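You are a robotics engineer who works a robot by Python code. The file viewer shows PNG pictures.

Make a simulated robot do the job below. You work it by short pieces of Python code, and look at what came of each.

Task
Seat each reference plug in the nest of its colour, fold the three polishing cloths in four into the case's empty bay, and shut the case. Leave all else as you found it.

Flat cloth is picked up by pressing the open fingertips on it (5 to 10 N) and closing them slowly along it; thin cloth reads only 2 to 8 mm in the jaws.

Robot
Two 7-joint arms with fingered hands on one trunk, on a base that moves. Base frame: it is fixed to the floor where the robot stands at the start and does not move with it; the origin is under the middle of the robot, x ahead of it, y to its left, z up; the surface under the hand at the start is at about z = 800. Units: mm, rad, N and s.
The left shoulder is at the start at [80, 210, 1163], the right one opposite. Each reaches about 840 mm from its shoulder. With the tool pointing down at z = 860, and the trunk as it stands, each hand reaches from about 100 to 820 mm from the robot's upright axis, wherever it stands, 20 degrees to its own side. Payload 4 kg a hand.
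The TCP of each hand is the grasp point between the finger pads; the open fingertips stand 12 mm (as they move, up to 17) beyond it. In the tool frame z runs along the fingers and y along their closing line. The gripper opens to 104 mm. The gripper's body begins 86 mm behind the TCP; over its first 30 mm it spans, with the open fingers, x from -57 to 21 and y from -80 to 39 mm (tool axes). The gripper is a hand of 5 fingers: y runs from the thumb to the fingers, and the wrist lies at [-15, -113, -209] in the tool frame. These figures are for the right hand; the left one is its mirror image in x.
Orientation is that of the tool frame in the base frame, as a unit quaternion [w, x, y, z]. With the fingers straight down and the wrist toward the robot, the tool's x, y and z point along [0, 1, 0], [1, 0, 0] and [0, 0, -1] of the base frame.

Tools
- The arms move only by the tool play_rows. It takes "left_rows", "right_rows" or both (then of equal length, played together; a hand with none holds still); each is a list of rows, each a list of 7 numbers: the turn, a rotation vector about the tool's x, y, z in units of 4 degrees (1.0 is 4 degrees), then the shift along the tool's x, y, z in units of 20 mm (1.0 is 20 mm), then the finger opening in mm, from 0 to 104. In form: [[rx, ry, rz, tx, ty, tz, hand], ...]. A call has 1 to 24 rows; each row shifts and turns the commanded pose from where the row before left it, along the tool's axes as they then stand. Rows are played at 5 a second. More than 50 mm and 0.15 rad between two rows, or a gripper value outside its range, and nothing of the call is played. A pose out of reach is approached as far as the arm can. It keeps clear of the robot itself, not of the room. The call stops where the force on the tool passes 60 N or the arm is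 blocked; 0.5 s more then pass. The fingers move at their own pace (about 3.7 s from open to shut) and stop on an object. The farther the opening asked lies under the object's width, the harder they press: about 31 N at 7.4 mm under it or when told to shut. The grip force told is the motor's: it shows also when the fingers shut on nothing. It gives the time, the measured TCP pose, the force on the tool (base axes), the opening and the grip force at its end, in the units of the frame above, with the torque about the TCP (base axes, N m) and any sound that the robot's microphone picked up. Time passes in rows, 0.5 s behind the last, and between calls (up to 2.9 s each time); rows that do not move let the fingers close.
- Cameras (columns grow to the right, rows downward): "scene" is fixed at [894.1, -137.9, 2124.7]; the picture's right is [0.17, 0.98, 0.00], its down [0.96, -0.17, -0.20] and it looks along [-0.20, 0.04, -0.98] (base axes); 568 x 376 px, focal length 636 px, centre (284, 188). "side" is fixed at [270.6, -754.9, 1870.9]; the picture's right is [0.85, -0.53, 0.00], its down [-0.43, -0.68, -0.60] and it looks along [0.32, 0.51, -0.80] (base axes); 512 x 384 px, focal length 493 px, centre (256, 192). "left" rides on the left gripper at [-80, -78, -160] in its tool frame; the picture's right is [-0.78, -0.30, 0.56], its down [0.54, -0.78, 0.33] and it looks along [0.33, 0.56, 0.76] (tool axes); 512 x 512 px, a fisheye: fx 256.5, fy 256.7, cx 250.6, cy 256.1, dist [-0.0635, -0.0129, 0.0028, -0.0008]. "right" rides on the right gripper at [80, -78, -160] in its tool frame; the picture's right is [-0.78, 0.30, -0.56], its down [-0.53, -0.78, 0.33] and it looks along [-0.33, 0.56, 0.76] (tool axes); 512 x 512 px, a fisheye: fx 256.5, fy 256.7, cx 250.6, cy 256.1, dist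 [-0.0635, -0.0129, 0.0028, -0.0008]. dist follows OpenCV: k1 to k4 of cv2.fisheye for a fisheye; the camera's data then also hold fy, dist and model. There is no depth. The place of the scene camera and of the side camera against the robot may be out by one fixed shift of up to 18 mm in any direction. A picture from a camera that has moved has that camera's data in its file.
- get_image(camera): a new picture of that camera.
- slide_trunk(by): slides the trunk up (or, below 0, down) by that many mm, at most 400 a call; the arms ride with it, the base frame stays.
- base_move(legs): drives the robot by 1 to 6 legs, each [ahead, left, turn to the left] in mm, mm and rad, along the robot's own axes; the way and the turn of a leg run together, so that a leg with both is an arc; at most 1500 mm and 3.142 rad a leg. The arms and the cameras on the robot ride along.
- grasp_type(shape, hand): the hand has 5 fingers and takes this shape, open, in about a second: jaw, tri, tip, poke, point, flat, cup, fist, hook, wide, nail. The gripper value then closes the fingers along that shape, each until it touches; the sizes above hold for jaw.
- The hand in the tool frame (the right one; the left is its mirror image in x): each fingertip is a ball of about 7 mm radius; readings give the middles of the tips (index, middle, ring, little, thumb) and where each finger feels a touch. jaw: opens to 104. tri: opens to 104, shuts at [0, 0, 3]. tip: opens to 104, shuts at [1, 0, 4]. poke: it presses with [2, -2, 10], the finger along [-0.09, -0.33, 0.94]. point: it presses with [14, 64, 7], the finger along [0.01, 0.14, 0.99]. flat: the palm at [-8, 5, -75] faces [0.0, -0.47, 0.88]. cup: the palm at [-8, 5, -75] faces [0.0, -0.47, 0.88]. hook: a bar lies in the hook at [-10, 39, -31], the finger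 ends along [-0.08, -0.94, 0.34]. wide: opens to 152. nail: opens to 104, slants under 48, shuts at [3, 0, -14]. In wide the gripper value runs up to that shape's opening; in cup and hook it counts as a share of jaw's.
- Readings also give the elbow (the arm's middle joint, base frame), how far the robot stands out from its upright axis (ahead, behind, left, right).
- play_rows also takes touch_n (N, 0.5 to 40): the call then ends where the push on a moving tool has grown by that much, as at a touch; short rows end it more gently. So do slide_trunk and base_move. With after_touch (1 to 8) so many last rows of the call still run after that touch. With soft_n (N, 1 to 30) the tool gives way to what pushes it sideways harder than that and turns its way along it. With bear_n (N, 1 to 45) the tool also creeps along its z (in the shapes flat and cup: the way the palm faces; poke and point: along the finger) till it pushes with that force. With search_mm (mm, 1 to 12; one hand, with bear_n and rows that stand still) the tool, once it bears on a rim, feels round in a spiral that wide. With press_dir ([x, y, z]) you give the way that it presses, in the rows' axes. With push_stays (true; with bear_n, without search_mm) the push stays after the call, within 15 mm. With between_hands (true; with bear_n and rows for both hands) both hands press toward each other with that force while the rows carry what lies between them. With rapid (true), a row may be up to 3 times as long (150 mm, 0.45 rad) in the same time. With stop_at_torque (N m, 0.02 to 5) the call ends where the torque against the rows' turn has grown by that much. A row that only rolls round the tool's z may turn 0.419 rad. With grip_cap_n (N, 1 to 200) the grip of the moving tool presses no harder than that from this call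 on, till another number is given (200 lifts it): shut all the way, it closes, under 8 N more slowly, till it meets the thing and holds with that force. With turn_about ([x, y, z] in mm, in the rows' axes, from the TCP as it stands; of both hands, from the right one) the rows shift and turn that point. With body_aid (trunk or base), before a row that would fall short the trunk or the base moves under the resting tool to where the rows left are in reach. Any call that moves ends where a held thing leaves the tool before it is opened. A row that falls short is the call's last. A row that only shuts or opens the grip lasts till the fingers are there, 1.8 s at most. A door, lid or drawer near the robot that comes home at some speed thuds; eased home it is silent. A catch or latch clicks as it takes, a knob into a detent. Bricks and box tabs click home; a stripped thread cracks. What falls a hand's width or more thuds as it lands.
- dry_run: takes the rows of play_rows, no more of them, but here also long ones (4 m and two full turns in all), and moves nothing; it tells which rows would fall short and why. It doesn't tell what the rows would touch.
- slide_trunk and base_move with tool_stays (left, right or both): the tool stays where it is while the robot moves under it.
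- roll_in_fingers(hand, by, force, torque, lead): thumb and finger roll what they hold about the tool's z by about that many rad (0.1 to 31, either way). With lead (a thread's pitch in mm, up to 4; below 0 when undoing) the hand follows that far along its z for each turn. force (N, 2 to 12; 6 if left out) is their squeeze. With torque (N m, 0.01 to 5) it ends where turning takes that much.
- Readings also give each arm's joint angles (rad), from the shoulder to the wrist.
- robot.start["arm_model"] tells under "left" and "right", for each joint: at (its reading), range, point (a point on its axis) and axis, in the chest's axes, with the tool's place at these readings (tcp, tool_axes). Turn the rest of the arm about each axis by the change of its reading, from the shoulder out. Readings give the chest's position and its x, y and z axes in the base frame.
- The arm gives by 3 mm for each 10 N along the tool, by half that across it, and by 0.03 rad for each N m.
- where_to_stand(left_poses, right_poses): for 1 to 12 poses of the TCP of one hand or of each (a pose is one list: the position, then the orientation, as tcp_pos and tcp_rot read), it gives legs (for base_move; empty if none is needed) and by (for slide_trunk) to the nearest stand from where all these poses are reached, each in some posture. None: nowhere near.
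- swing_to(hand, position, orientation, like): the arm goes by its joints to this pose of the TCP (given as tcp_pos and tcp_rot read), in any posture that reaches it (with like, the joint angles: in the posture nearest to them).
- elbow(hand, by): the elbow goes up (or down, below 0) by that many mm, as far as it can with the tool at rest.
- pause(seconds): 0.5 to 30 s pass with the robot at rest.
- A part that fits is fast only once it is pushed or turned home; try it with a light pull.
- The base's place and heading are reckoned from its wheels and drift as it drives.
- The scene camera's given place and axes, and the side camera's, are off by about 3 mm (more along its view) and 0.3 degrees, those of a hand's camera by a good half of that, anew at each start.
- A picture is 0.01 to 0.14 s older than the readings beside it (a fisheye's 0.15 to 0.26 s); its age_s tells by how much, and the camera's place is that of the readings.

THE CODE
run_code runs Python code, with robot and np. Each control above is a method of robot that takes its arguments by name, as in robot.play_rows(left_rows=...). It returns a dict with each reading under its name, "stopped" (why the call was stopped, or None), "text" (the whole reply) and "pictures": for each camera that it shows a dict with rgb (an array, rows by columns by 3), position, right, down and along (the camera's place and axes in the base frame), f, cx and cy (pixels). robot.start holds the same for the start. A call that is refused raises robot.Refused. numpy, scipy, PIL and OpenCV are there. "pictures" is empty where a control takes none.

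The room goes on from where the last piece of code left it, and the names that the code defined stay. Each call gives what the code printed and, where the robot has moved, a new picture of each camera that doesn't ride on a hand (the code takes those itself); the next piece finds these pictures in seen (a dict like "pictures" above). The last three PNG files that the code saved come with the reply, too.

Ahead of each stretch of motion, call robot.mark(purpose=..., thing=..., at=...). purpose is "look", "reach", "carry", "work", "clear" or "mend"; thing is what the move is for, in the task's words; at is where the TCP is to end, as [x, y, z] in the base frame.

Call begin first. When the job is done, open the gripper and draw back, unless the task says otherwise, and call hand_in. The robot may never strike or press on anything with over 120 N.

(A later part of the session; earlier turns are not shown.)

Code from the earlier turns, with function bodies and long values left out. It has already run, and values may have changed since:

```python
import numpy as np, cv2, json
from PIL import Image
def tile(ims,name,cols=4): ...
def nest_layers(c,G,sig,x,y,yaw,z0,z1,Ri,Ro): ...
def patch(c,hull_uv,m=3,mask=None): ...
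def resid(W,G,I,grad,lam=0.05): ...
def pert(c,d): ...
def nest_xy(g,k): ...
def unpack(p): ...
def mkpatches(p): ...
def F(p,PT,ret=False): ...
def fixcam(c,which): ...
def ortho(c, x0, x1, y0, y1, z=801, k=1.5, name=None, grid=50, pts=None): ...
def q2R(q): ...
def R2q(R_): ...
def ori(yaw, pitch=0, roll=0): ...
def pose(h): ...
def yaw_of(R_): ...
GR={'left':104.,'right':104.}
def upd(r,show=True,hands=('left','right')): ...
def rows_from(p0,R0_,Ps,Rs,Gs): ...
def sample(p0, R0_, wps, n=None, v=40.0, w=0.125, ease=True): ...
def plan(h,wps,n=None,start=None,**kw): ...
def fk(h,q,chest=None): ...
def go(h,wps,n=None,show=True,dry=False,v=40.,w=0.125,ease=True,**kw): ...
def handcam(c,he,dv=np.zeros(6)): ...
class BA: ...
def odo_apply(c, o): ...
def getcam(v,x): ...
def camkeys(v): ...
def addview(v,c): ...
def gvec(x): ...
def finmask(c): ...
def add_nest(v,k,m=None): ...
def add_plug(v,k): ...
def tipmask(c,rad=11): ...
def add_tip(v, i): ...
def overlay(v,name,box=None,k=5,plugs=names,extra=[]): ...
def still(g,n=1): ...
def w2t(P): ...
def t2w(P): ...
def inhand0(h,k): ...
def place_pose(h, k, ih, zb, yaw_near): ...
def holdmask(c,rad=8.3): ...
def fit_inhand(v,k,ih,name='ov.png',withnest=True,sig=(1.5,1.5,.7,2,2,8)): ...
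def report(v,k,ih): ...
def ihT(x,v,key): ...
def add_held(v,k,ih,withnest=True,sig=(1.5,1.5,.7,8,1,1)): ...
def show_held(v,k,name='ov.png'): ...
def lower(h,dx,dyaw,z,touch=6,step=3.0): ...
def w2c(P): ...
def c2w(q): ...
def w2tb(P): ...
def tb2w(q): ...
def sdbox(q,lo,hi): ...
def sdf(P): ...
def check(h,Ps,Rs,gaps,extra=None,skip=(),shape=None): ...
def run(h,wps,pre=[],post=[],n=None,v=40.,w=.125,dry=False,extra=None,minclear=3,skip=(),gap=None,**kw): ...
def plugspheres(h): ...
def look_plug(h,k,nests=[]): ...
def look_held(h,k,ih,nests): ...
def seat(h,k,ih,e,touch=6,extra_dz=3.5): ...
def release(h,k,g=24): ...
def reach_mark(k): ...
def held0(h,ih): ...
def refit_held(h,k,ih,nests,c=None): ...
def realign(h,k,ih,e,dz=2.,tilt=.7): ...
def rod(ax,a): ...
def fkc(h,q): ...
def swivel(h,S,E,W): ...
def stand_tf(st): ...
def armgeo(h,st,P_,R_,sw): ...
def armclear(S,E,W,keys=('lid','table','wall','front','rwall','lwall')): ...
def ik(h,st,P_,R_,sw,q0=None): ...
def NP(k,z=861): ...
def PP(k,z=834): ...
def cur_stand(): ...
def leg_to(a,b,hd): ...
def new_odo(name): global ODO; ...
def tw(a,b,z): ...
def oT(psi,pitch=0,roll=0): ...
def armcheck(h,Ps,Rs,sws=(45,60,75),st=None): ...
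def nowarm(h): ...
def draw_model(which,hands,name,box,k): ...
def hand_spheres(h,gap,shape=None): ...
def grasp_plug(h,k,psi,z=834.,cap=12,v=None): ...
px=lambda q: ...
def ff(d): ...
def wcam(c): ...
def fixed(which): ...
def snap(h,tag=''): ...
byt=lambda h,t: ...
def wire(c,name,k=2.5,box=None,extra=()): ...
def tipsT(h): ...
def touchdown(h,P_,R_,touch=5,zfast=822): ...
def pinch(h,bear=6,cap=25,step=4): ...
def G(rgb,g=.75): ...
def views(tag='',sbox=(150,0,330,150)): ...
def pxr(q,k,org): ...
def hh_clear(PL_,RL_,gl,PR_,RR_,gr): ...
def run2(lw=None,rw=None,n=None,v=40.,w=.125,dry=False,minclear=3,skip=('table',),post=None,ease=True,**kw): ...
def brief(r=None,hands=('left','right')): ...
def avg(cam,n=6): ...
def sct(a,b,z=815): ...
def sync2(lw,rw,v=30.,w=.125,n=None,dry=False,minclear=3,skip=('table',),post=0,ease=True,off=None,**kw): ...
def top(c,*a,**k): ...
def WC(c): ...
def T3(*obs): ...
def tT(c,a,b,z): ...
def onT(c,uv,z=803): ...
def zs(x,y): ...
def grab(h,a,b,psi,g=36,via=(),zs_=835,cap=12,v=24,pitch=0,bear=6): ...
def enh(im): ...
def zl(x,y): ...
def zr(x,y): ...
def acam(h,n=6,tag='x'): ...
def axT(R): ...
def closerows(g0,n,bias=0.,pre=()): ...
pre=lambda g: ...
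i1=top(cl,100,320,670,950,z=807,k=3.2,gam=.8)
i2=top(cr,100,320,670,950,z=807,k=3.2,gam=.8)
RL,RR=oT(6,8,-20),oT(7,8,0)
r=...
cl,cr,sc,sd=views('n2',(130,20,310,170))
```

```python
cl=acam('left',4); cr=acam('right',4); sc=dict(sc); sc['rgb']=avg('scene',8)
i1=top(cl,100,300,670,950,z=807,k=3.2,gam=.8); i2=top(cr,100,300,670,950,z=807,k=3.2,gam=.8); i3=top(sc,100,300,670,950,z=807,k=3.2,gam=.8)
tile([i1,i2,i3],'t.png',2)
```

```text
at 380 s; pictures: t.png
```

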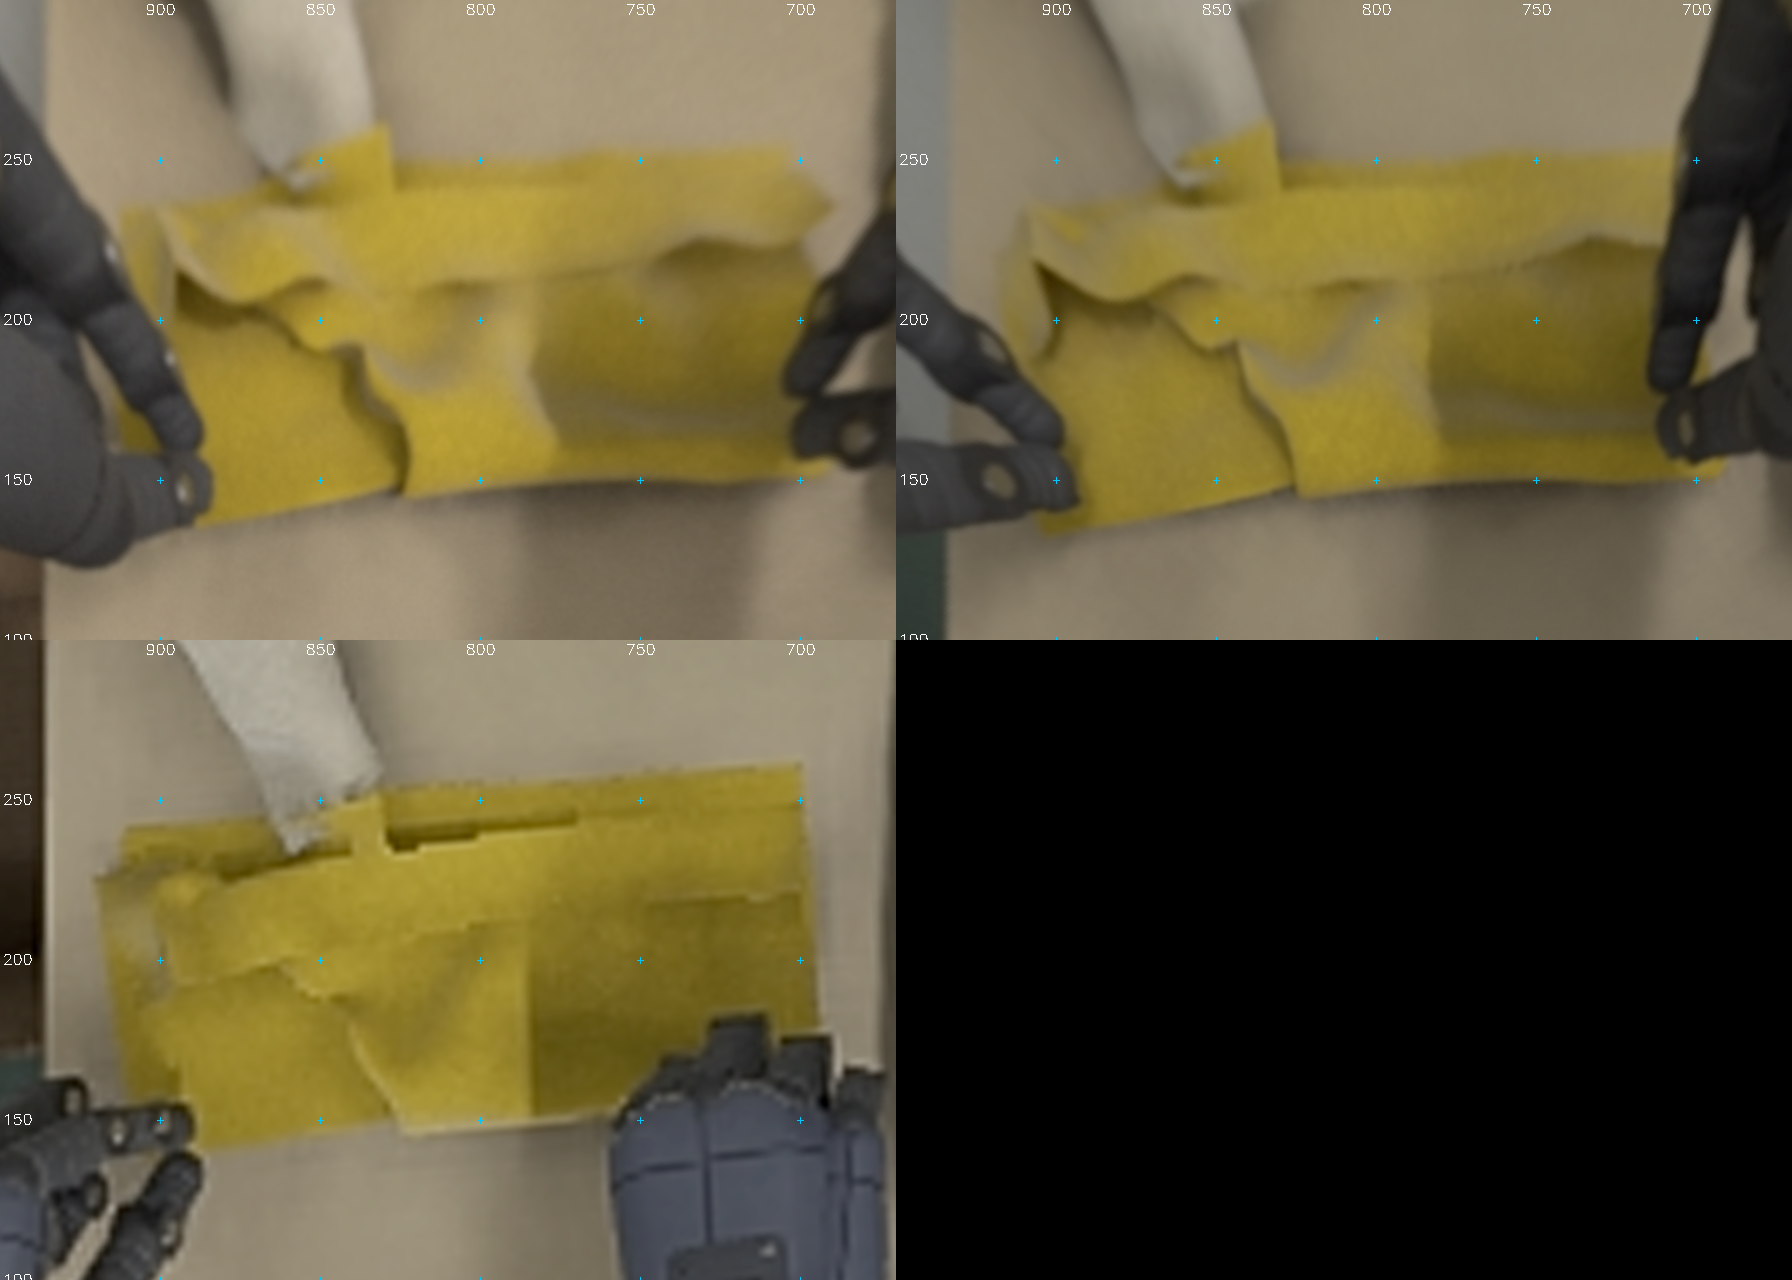

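```python
for psi,pt in((92,0),(85,0),(92,-3)):
    print(psi,pt,check('right',[tw(166,718,812)],[oT(psi,pt)],[52]),armcheck('right',[tw(166,718,812)],[oT(psi,pt)],sws=(30,45,60)))
sync2([(tw(148,888,842),oT(-35,4,-10),52),(tw(151.6,885.5,826),oT(-79),52)],[(tw(163,722,845),oT(50,4),52),(tw(166,718,828),oT(92),52)],v=22,dry=True)
print(np.round(hand_spheres('right',52)))
```

```text
92 0 {'lwall': (-4.3, 0, (0, -58, -55)), 'table': (0.5, 0, (3, 33, 4))} ({30: (61.0, 'table', 0), 45: (78.0, 'front', 0), 60: (97.0, 'front', 0)}, 390)
85 0 {'front': (24.9, 0, (0, -58, -55)), 'lwall': (-4.3, 0, (0, -58, -55)), 'table': (0.5, 0, (3, 33, 4))} ({30: (63.0, 'table', 0), 45: (81.0, 'front', 0), 60: (99.0, 'front', 0)}, 377)
92 -3 {'lwall': (-1.3, 0, (0, -58, -55)), 'table': (-1.2, 0, (3, 33, 4))} ({30: (60.0, 'table', 0), 45: (81.0, 'front', 0), 60: (100.0, 'lid', 0)}, 389)
left clear {} arm {29: (159.0, 'table', 0), 44: (161.0, 'table', 0)} Dmax 346
right clear {'front': (9.7, 8, (0, -59, -30)), 'lwall': (-2.3, 14, (0, -59, -30))} arm {39: (76.0, 'table', 13), 54: (98.0, 'front', 14)} Dmax 385
15 rows; hands apart (26, 0, (-86, -88, -173), (86, -88, -173)) TCP dist 166..175 ['every row is in reach']
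[[   3.   33.    4.    7.]
 [   3.   43.  -10.    8.]
 [   3.   49.  -28.    9.]
 [   3.   40.  -52.   10.]
 [ -10.   20.  -20.    9.]
 [ -10.    0.  -28.    8.]
 [ -10.   28.  -45.   10.]
 [ -27.   20.  -23.    9.]
 [ -27.    0.  -31.    8.]
 [ -27.   28.  -48.   10.]
 [ -43.   20.  -35.    9.]
 [ -43.    0.  -43.    8.]
 [ -43.   28.  -60.   10.]
 [   0.  -33.    3.    8.]
 [   0.  -45.  -12.    9.]
 [   0.  -59.  -30.   12.]
 [   0.  -58.  -55.   15.]
 [   0.  -50.  -85.   22.]
 [   6.   24.  -76.   16.]
 [   6.   -5.  -98.   20.]
 [  -1.  -35. -118.   24.]
 [ -17.   24.  -76.   16.]
 [ -17.   -5.  -98.   20.]
 [ -17.  -35. -118.   24.]
 [ -42.   24.  -76.   16.]
 [ -42.   -5.  -98.   20.]
 [ -34.  -35. -118.   24.]
 [ -15.  -62. -142.   40.]
 [ -15.  -85. -172.   40.]
 [ -15. -113. -209.   50.]
 [  86.  -88. -173.   26.]
 [  55.  -95. -185.   14.]]
at 380 s; pictures: scene, side
```

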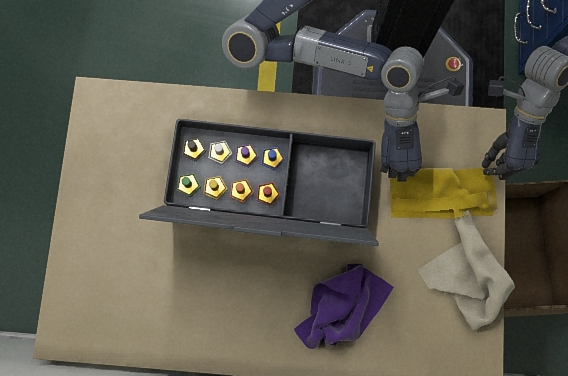

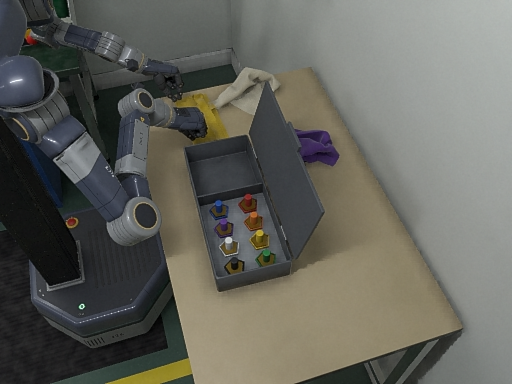

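```python
robot.mark(purpose='mend',thing='yellow polishing cloth (pinch the fold again)',at=[float(x) for x in tw(177,712,814)])
r=sync2([(tw(148,888,842),oT(-40,3,-8),52),(tw(151.6,885.5,834),oT(-79),52),(tw(151.6,885.5,819),oT(-79),52)],[(tw(170,713,838),oT(7,4),52),(tw(177,712,834),oT(5),52),(tw(177,712,819),oT(5),52)],v=22)
print(np.round(tipsT('left')[[0,4]]),np.round(tipsT('right')[[0,4]]))
pre=lambda g:[[0,0,0,0,0,.12,g],[0,0,0,0,0,.08,g],[0,0,0,0,0,0,g],[0,0,0,0,0,0,g]]
r=robot.play_rows(left_rows=closerows(52,10,0,pre(52)),right_rows=closerows(52,10,0,pre(52)),bear_n=8,grip_cap_n=13)
GR['left']=GR['right']=0; upd(r,False); brief(r,('left','right'))
cl=acam('left',3); cr=acam('right',3)
tile([Image.fromarray(G(c['rgb'],.8)).crop((130,130,400,400)).resize((900,900),Image.BICUBIC) for c in (cl,cr)],'u.png',2)
```

```text
left clear {} arm {29: (157.0, 'table', 15), 44: (161.0, 'table', 0)} Dmax 348
right clear {'lwall': (12.4, 15, (-43, 0, -43))} arm {39: (70.0, 'table', 13), 54: (96.0, 'front', 13)} Dmax 301
16 rows; hands apart (22, 0, (-86, -88, -173), (86, -88, -173)) TCP dist 175..176 ['every row is in reach']
t 384.1 stopped None []
   left T [151.6 885.1 818.7] psi -79.0 F [-0.5, 0.6, 0.7] gap 50.4 grip 0.1 sw 96 tips [[0.2, 32.3, 3.6], [-0.2, -33.9, 3.7]]
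   right T [177.1 711.7 819. ] psi 5.1 F [-0.2, 0.4, 1.5] gap 51.5 grip 0.1 sw 52 tips [[0.7, 33.3, 3.5], [0.1, -33.8, 2.7]]
[[158. 853. 815.]
 [145. 918. 815.]] [[210. 715. 815.]
 [143. 709. 816.]]
t 391.8 stopped None []
   left T [151.7 884.9 810.9] psi -78.9 F [-0.8, 0.8, 7.0] gap 12.2 grip 12.4 sw 95 tips [[-1.4, 8.4, 1.5], [0.0, -7.6, 0.2]]
   right T [176.5 713.  811.1] psi 5.2 F [-0.3, 1.2, 8.6] gap 11.9 grip 12.6 sw 52 tips [[0.7, 10.4, 2.3], [1.1, -7.4, 1.0]]
at 392 s; pictures: scene, side, u.png
```

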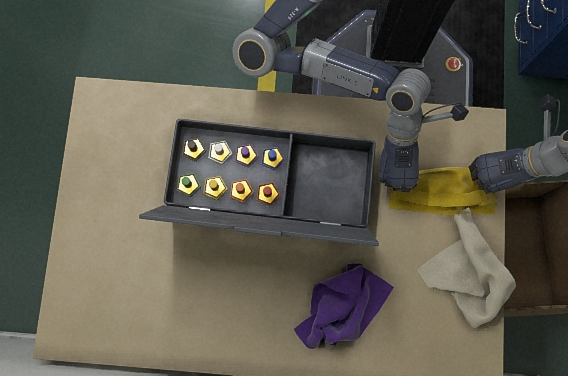

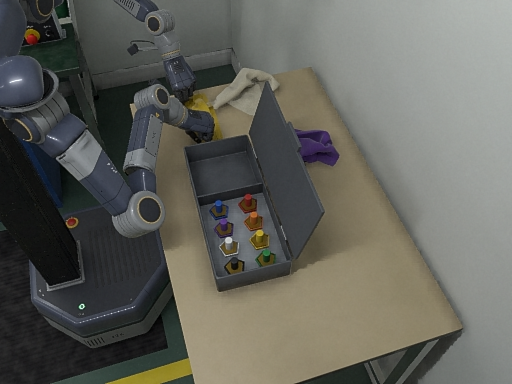

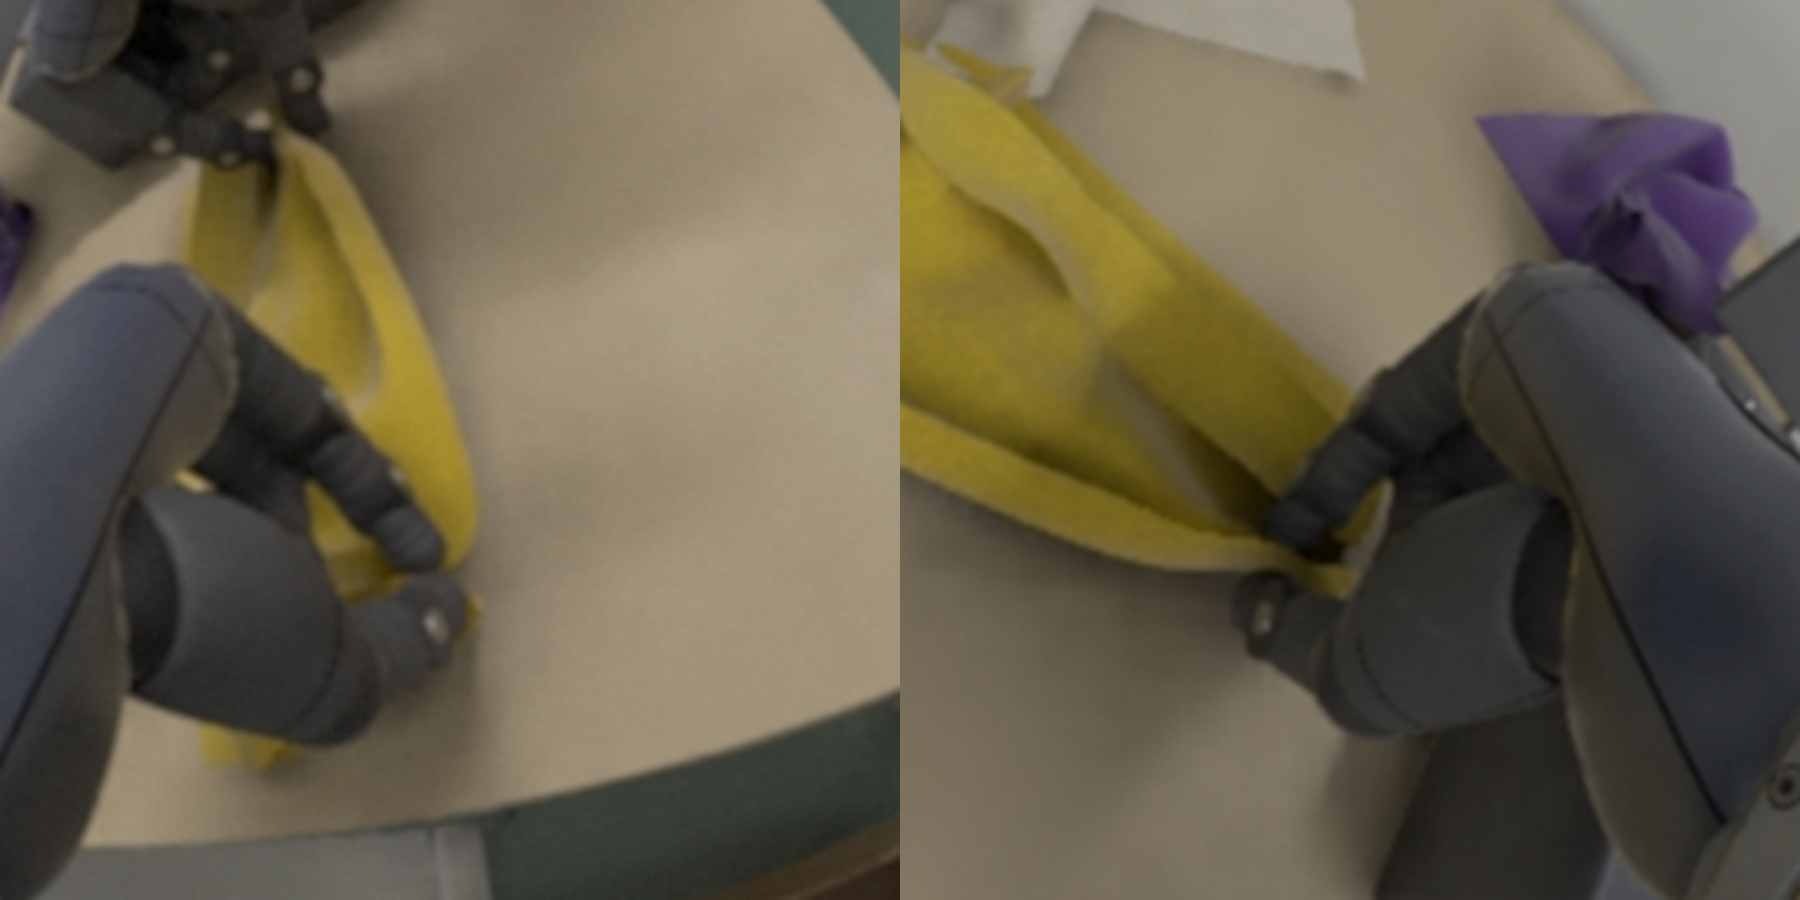

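```python
robot.mark(purpose='work',thing='yellow polishing cloth (even the half fold)',at=[float(x) for x in tw(232,714,915)])
r=sync2([(tw(154,885,830),None,0),(tw(175,885,880),None,0),(tw(205,885,922),oT(-85),0),(tw(226,885,945),oT(-88),0)],
        [(tw(178,713,828),None,0),(tw(193,713,866),None,0),(tw(215,714,897),None,0),(tw(230,714.5,915),oT(2),0)],v=16,post=2,off={'left':(0,0,-3),'right':(0,0,-3.5)})
cl,cr,sc,sd=views('n3',(130,20,310,170))
```

```text
left clear {} arm {80: (182.0, 'table', 0), 95: (182.0, 'table', 0)} Dmax 414
right clear {'lwall': (13.1, 1, (-43, 0, -43))} arm {37: (65.0, 'front', 11), 52: (81.0, 'front', 9)} Dmax 322
12 rows; hands apart (81, 11, (-6, 24, -76), (86, -88, -173)) TCP dist 173..174 ['every row is in reach']
t 394.7 stopped None []
   left T [226.6 884.5 945.1] psi -88.1 F [-0.9, 0.7, -1.9] gap 7.2 grip 13.4 sw 91 tips [[-3.0, 7.9, 3.4], [-0.5, -7.1, 1.5]]
   right T [230.6 714.6 915.5] psi 1.8 F [-0.3, 0.6, 0.8] gap 11.5 grip 13.1 sw 55 tips [[0.7, 10.4, 2.3], [-0.4, -5.7, 1.0]]
at 395 s; pictures: scene, side, hands.png, fixed.png
```

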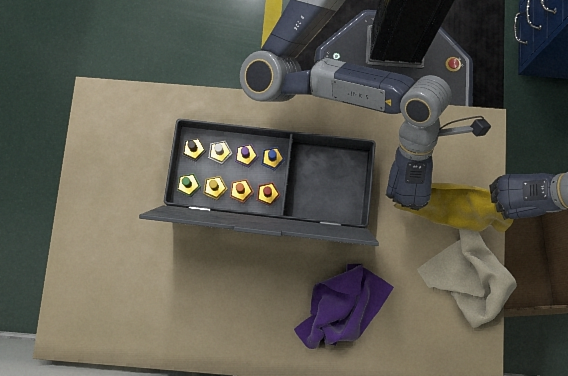

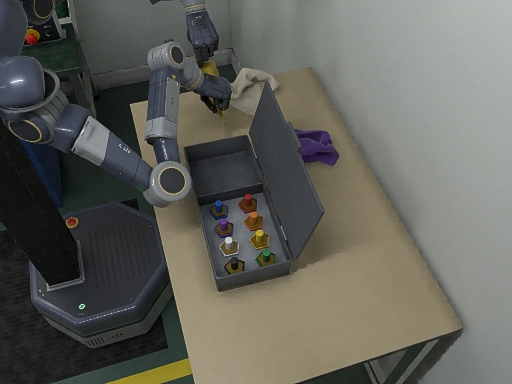

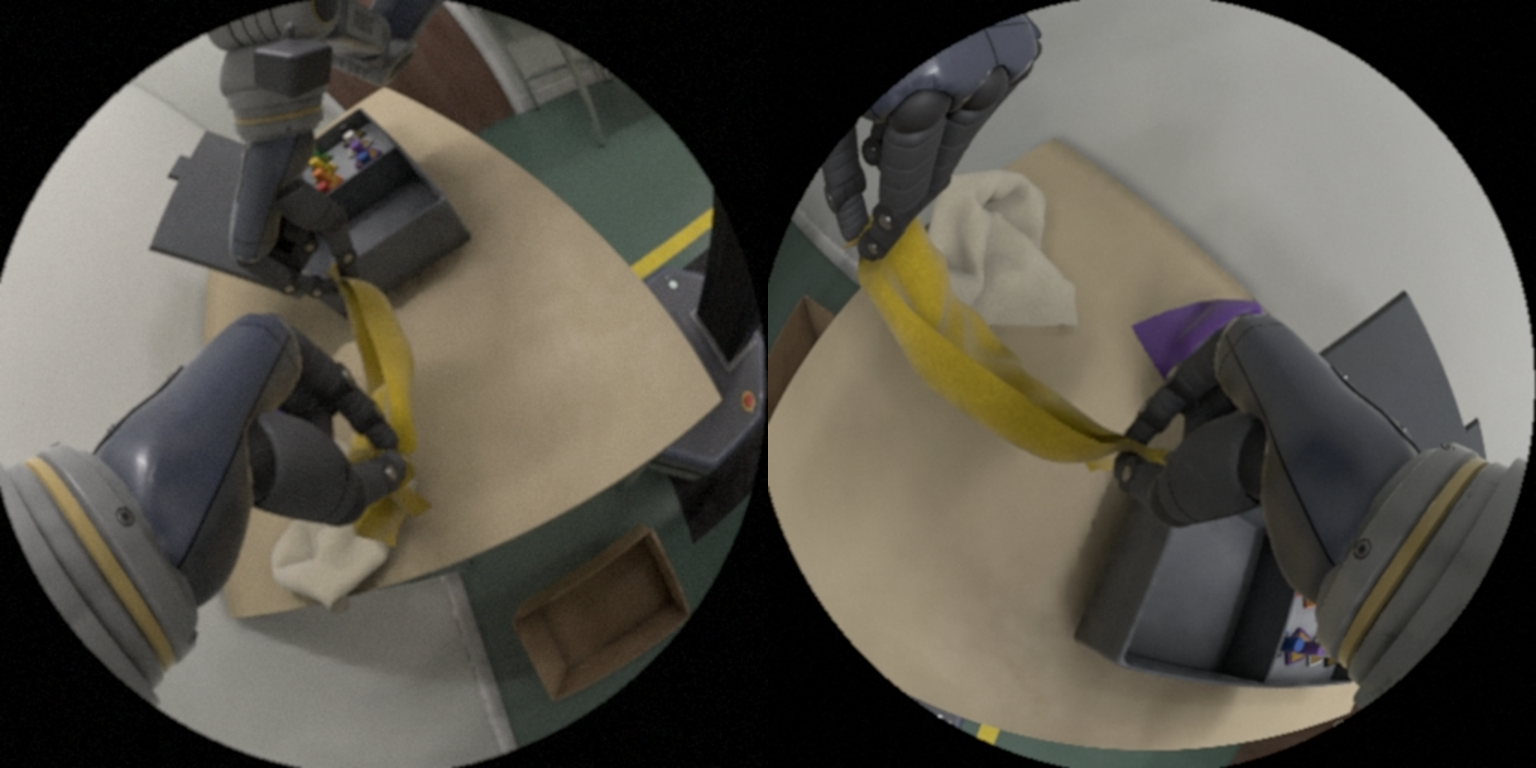

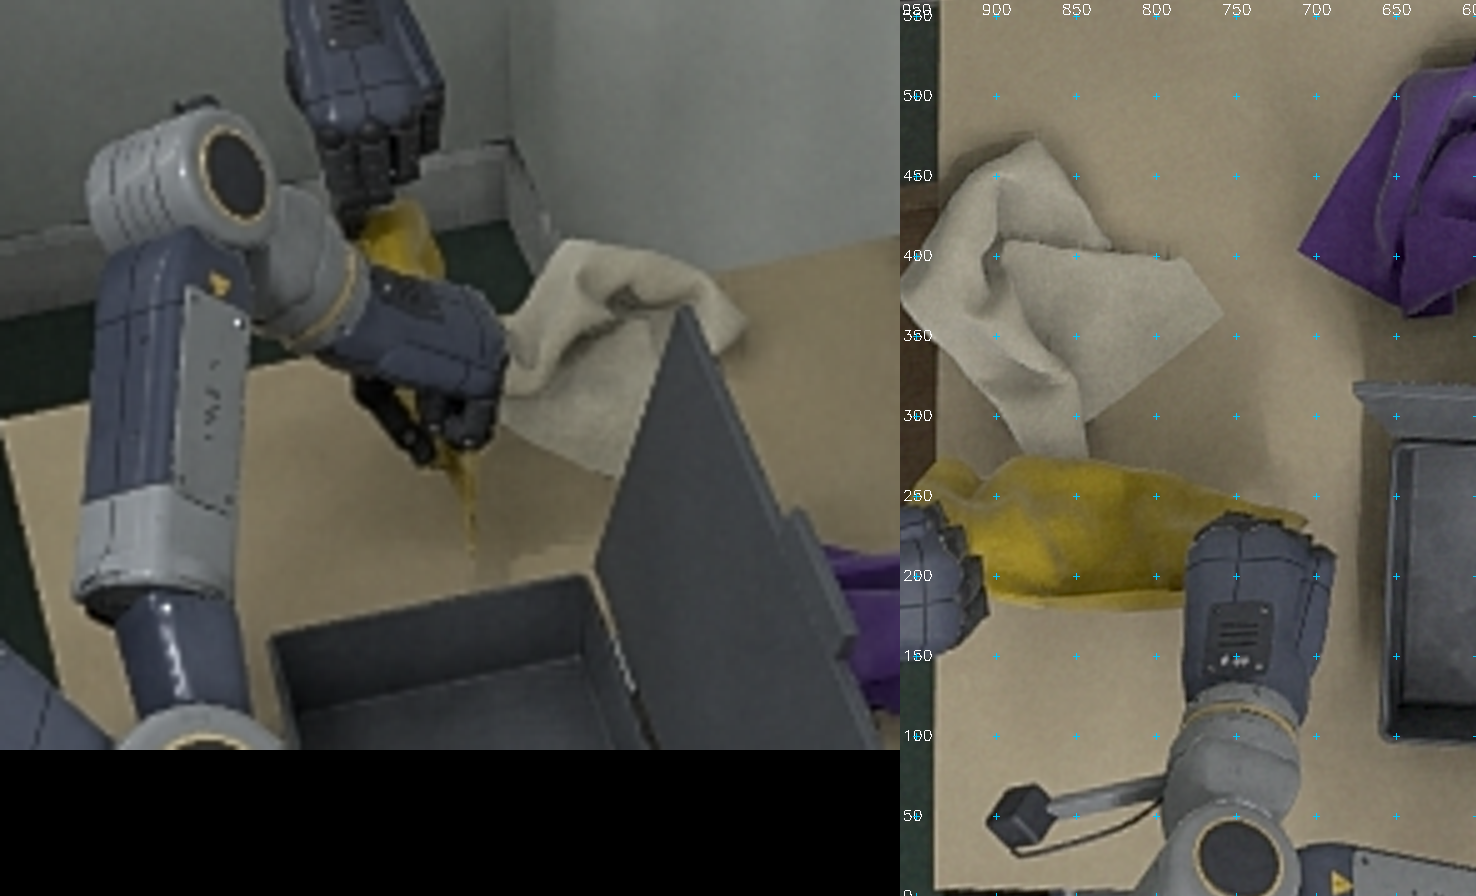

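```python
cl=acam('left',5); cr=acam('right',5); sc=dict(sc); sc['rgb']=avg('scene',8)
a=Image.fromarray(G(cl['rgb'],.8)).crop((190,160,330,400)).resize((560,960),Image.BICUBIC)
b=Image.fromarray(G(cr['rgb'],.8)).crop((40,120,290,340)).resize((1000,880),Image.BICUBIC)
T=Image.new('RGB',(1560,960)); T.paste(a,(0,0)); T.paste(b,(560,0)); T.save('u.png')
Image.fromarray(G(sc['rgb'],.8)).crop((380,160,540,270)).resize((1280,880),Image.BICUBIC).save('t.png')
```

```text
at 395 s; pictures: u.png, t.png
```

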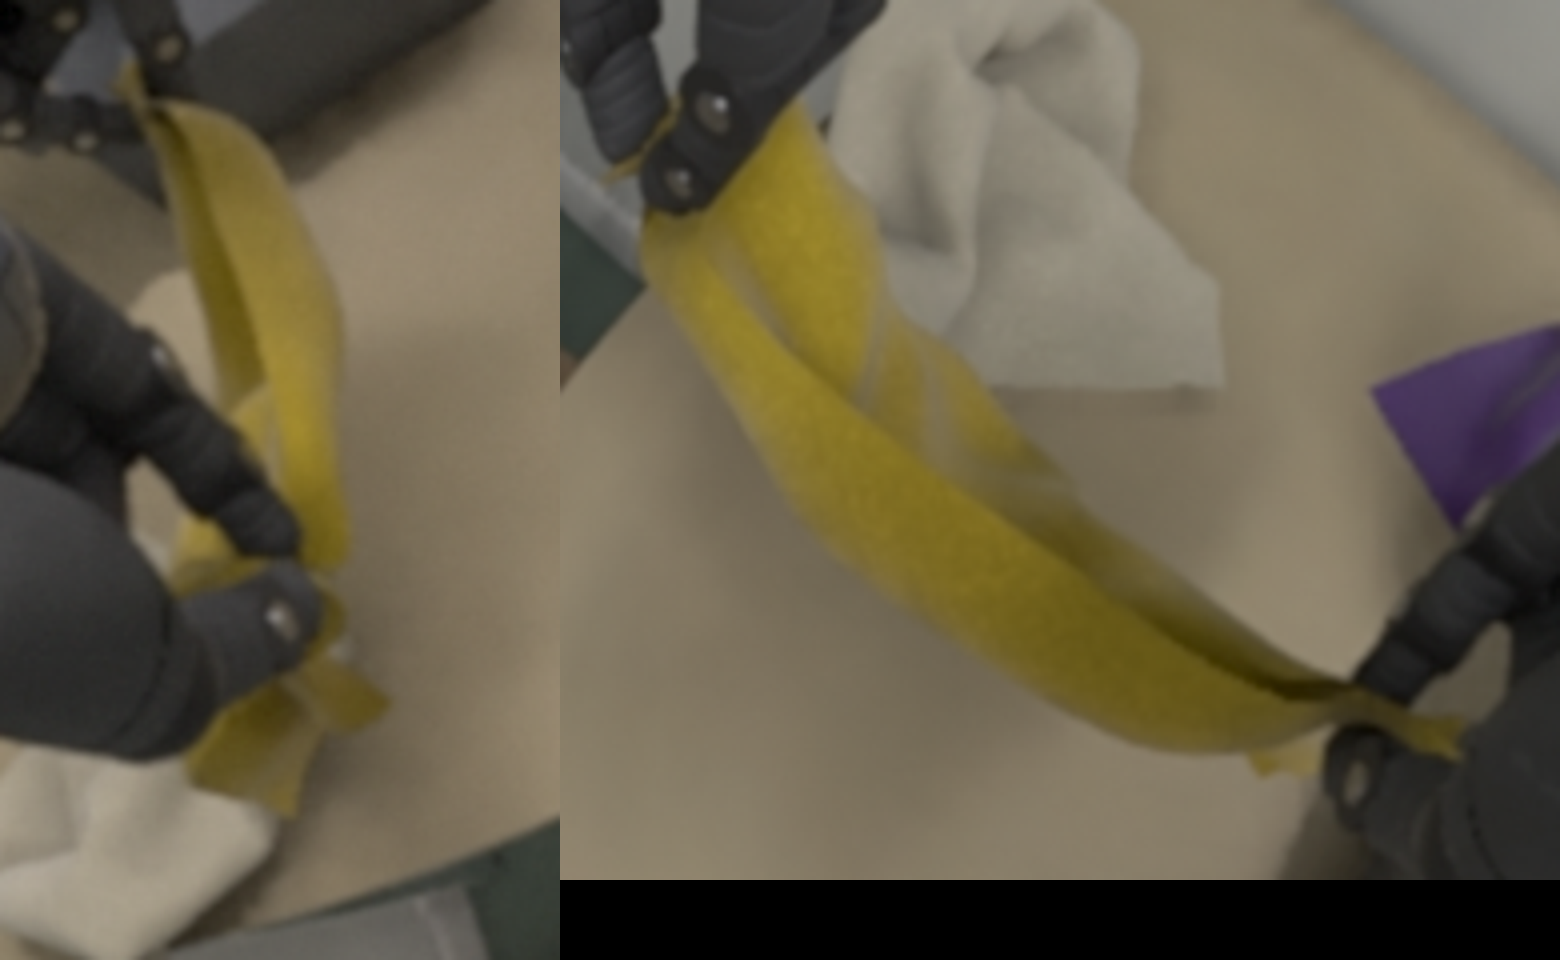

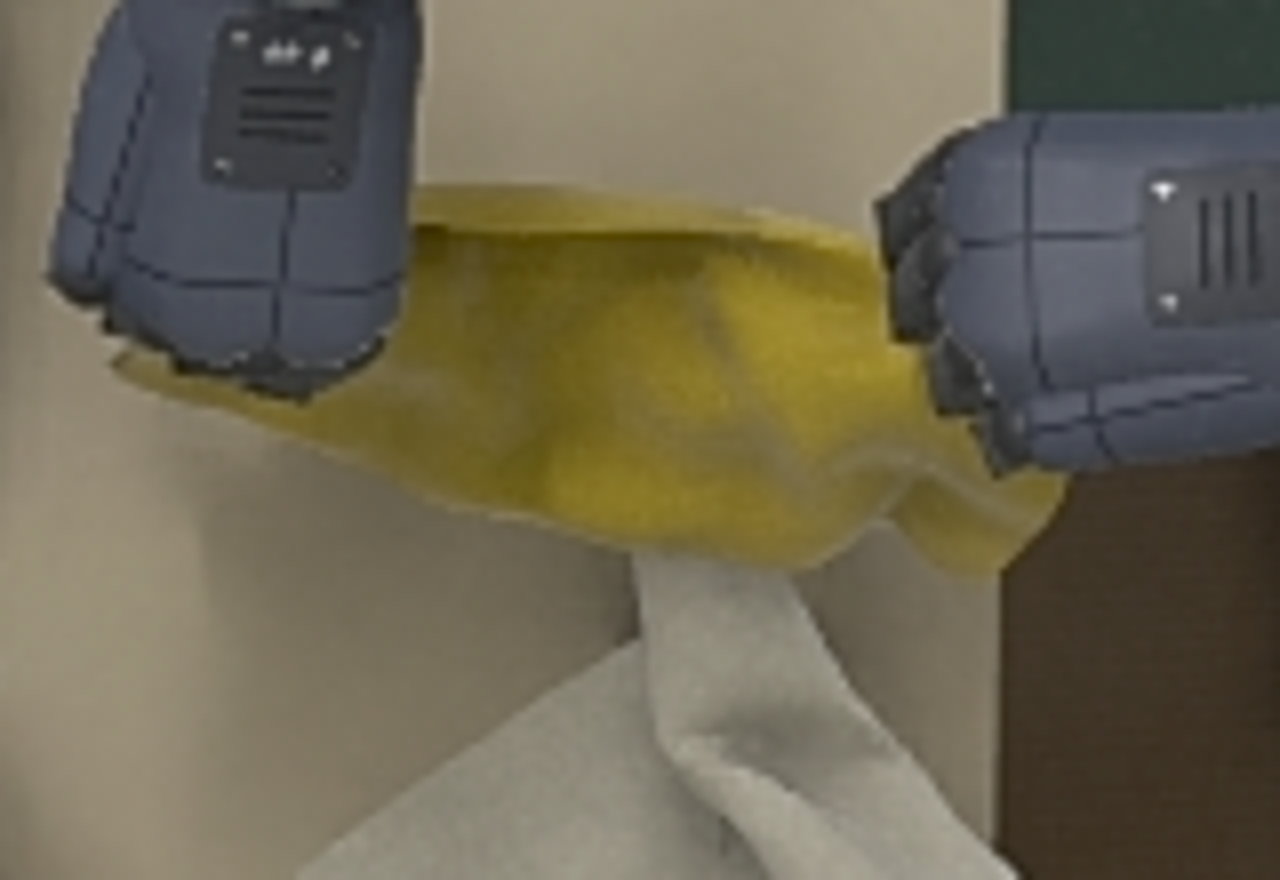

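```python
lw=[(tw(185,886,928),oT(-90),0),(tw(122,878,880),oT(-90),0),(tw(72,871,836),oT(-90),0),(tw(45,868,817),oT(-90),0)]
rw=[(tw(194,708,904),oT(0,0,-4),0),(tw(139,699,868),oT(0,0,-10),0),(tw(93,692,833),oT(-3,0,-14),0),(tw(68,689,817),oT(-5,0,-14),0)]
sync2(lw,rw,v=18,dry=True)
```

```text
left clear {} arm {76: (182.0, 'table', 14), 91: (182.0, 'table', 14)} Dmax 409
right clear {'front': (1.9, 11, (-43, 20, -35)), 'lwall': (1.9, 11, (-43, 20, -35))} arm {40: (63.0, 'table', 11), 55: (74.0, 'front', 11)} Dmax 319
15 rows; hands apart (40, 14, (-6, -5, -98), (86, -88, -173)) TCP dist 174..181 ['every row is in reach']
at 395 s; pictures: scene, side
```

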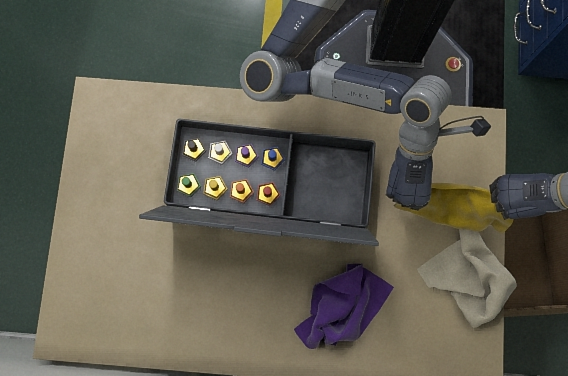

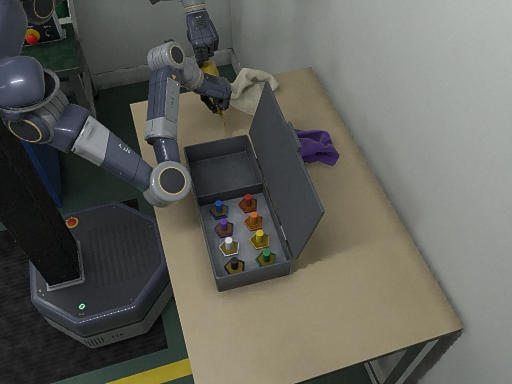

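```python
lw=[(tw(185,888,928),oT(-90),0),(tw(122,882,880),oT(-90),0),(tw(72,876,836),oT(-90),0),(tw(45,872,817),oT(-90),0)]
rw=[(tw(194,710,904),oT(0,0,-5),0),(tw(139,703,868),oT(0,0,-13),0),(tw(93,697,833),oT(-3,0,-18),0),(tw(68,693,817),oT(-5,0,-18),0)]
robot.mark(purpose='work',thing='yellow polishing cloth (lay the half fold)',at=[float(x) for x in rw[-1][0]])
r=sync2(lw,rw,v=18,post=1)
cl,cr,sc,sd=views('n4',(110,20,310,170))
```

```text
left clear {} arm {76: (182.0, 'table', 14), 91: (182.0, 'table', 14)} Dmax 409
right clear {'front': (9.1, 11, (-43, 20, -35)), 'lwall': (9.1, 11, (-43, 20, -35))} arm {40: (60.0, 'table', 11), 55: (66.0, 'front', 11)} Dmax 319
15 rows; hands apart (28, 14, (-6, -5, -98), (86, -88, -173)) TCP dist 174..181 ['every row is in reach']
t 398.2 stopped None []
   left T [ 44.6 872.  817.2] psi -90.0 F [1.4, 1.3, 0.5] gap 7.2 grip 13.4 sw 95 tips [[-3.0, 7.9, 3.4], [-0.5, -7.1, 1.5]]
   right T [ 68.9 692.5 816.6] psi -5.1 F [1.2, 1.0, 1.4] gap 11.5 grip 13.4 sw 76 tips [[0.8, 9.0, 1.9], [0.2, -7.3, 1.0]]
at 398 s; pictures: scene, side, hands.png, fixed.png
```

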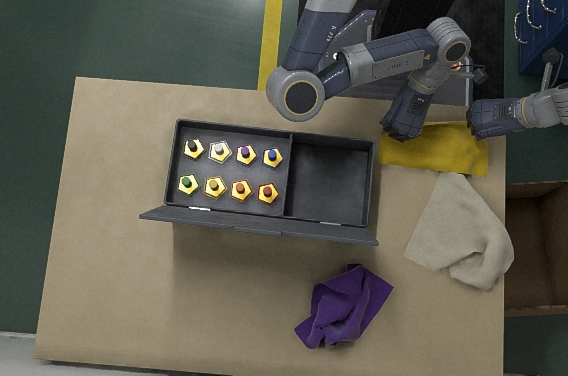

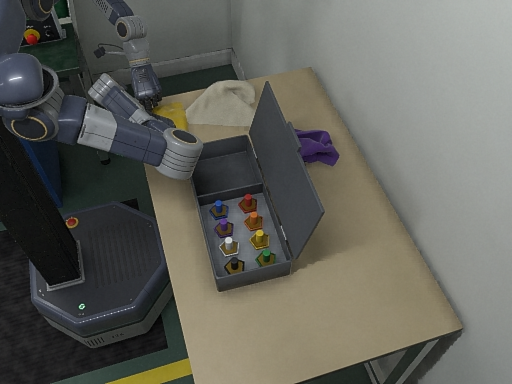

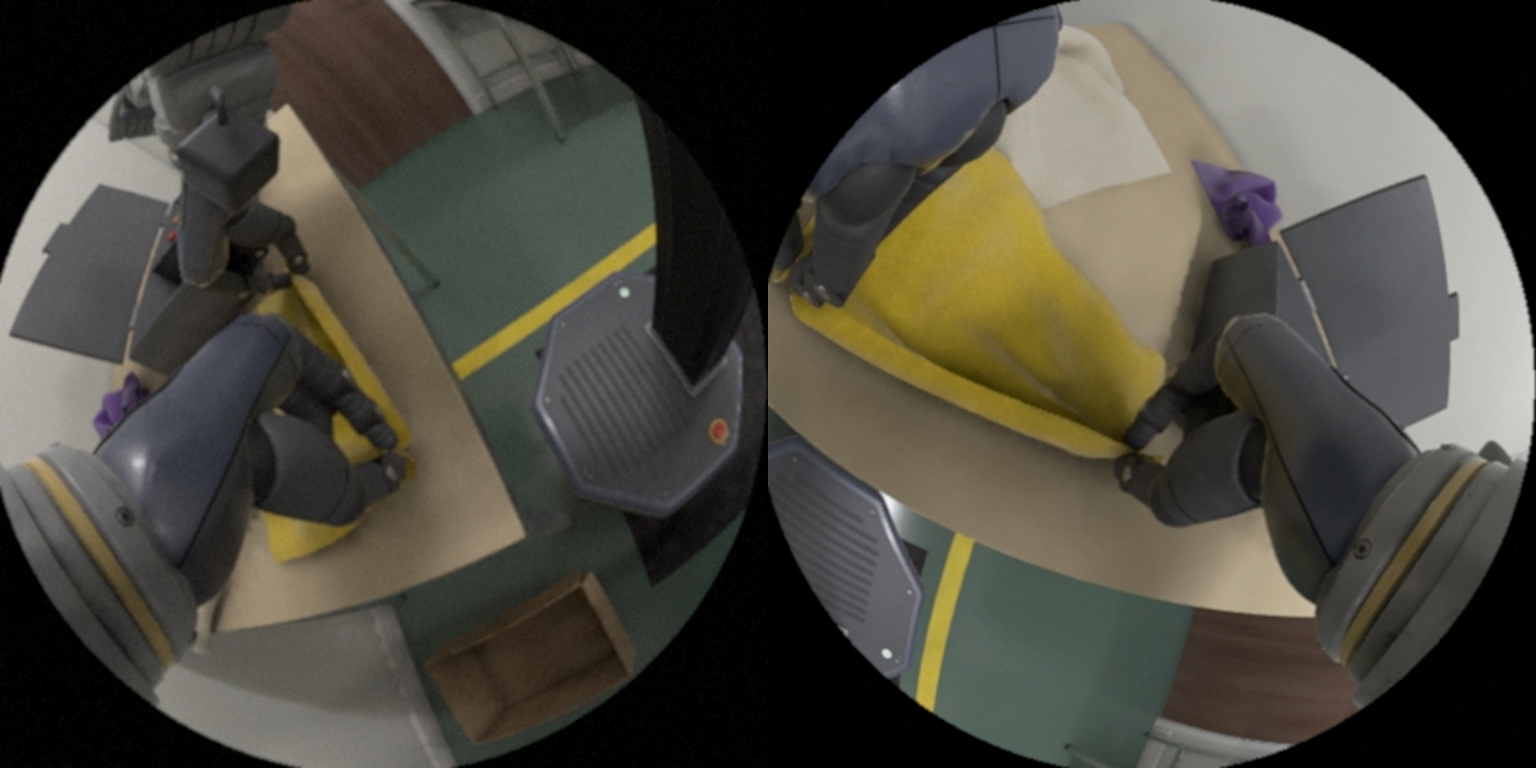

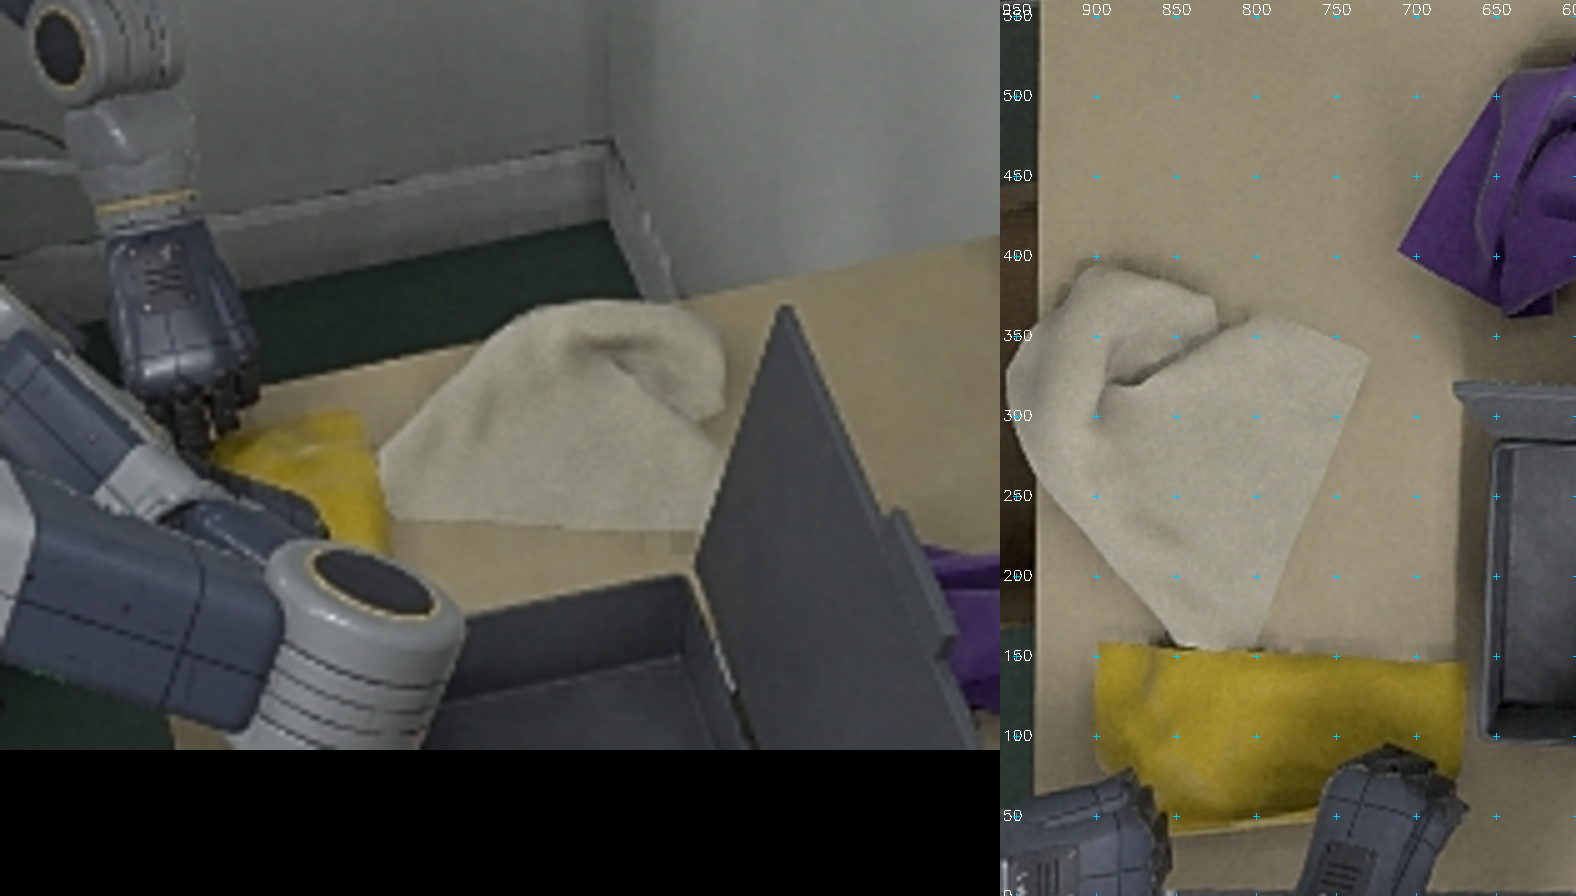

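```python
robot.mark(purpose='clear',thing='yellow polishing cloth',at=[float(x) for x in tw(150,735,925)])
r=robot.play_rows(left_rows=[[0,0,0,0,0,0,16],[0,0,0,0,0,-.05,24],[0,0,0,0,0,-.05,32],[0,0,0,0,0,-.1,38],[0,0,0,0,0,-.15,40]],right_rows=[[0,0,0,0,0,0,16],[0,0,0,0,-.15,-.05,24],[0,0,0,0,-.15,-.05,32],[0,0,0,0,-.15,-.1,38],[0,0,0,0,-.1,-.15,40]])
GR['left']=GR['right']=40; upd(r,False)
r=sync2([(tw(45,876,850),oT(-88),40),(tw(110,905,905),oT(-65),52),(tw(200,925,925),oT(-45),52)],[(tw(58,700,850),oT(0,0,-15),40),(tw(95,715,905),oT(15,0,-6),52),(tw(160,725,925),oT(28),52)],v=30)
cl,cr,sc,sd=views('n5',(110,20,310,170))
```

```text
left clear {} arm {80: (200.0, 'table', 0), 95: (200.0, 'table', 0)} Dmax 310
right clear {} arm {66: (87.0, 'front', 0), 81: (138.0, 'front', 0)} Dmax 262
10 rows; hands apart (41, 0, (-6, -5, -98), (86, -88, -173)) TCP dist 177..204 ['every row is in reach']
t 402.7 stopped None []
   left T [200.3 924.7 925.8] psi -45.0 F [-0.6, 1.3, 0.4] gap 51.1 grip 0.1 sw 100 tips [[-0.1, 33.2, 3.5], [-0.3, -34.3, 3.2]]
   right T [159.8 724.8 925.5] psi 27.8 F [-1.1, -0.2, 0.4] gap 50.0 grip 0.0 sw 97 tips [[0.5, 32.9, 4.3], [-1.0, -33.0, 2.5]]
at 403 s; pictures: scene, side, hands.png, fixed.png
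```

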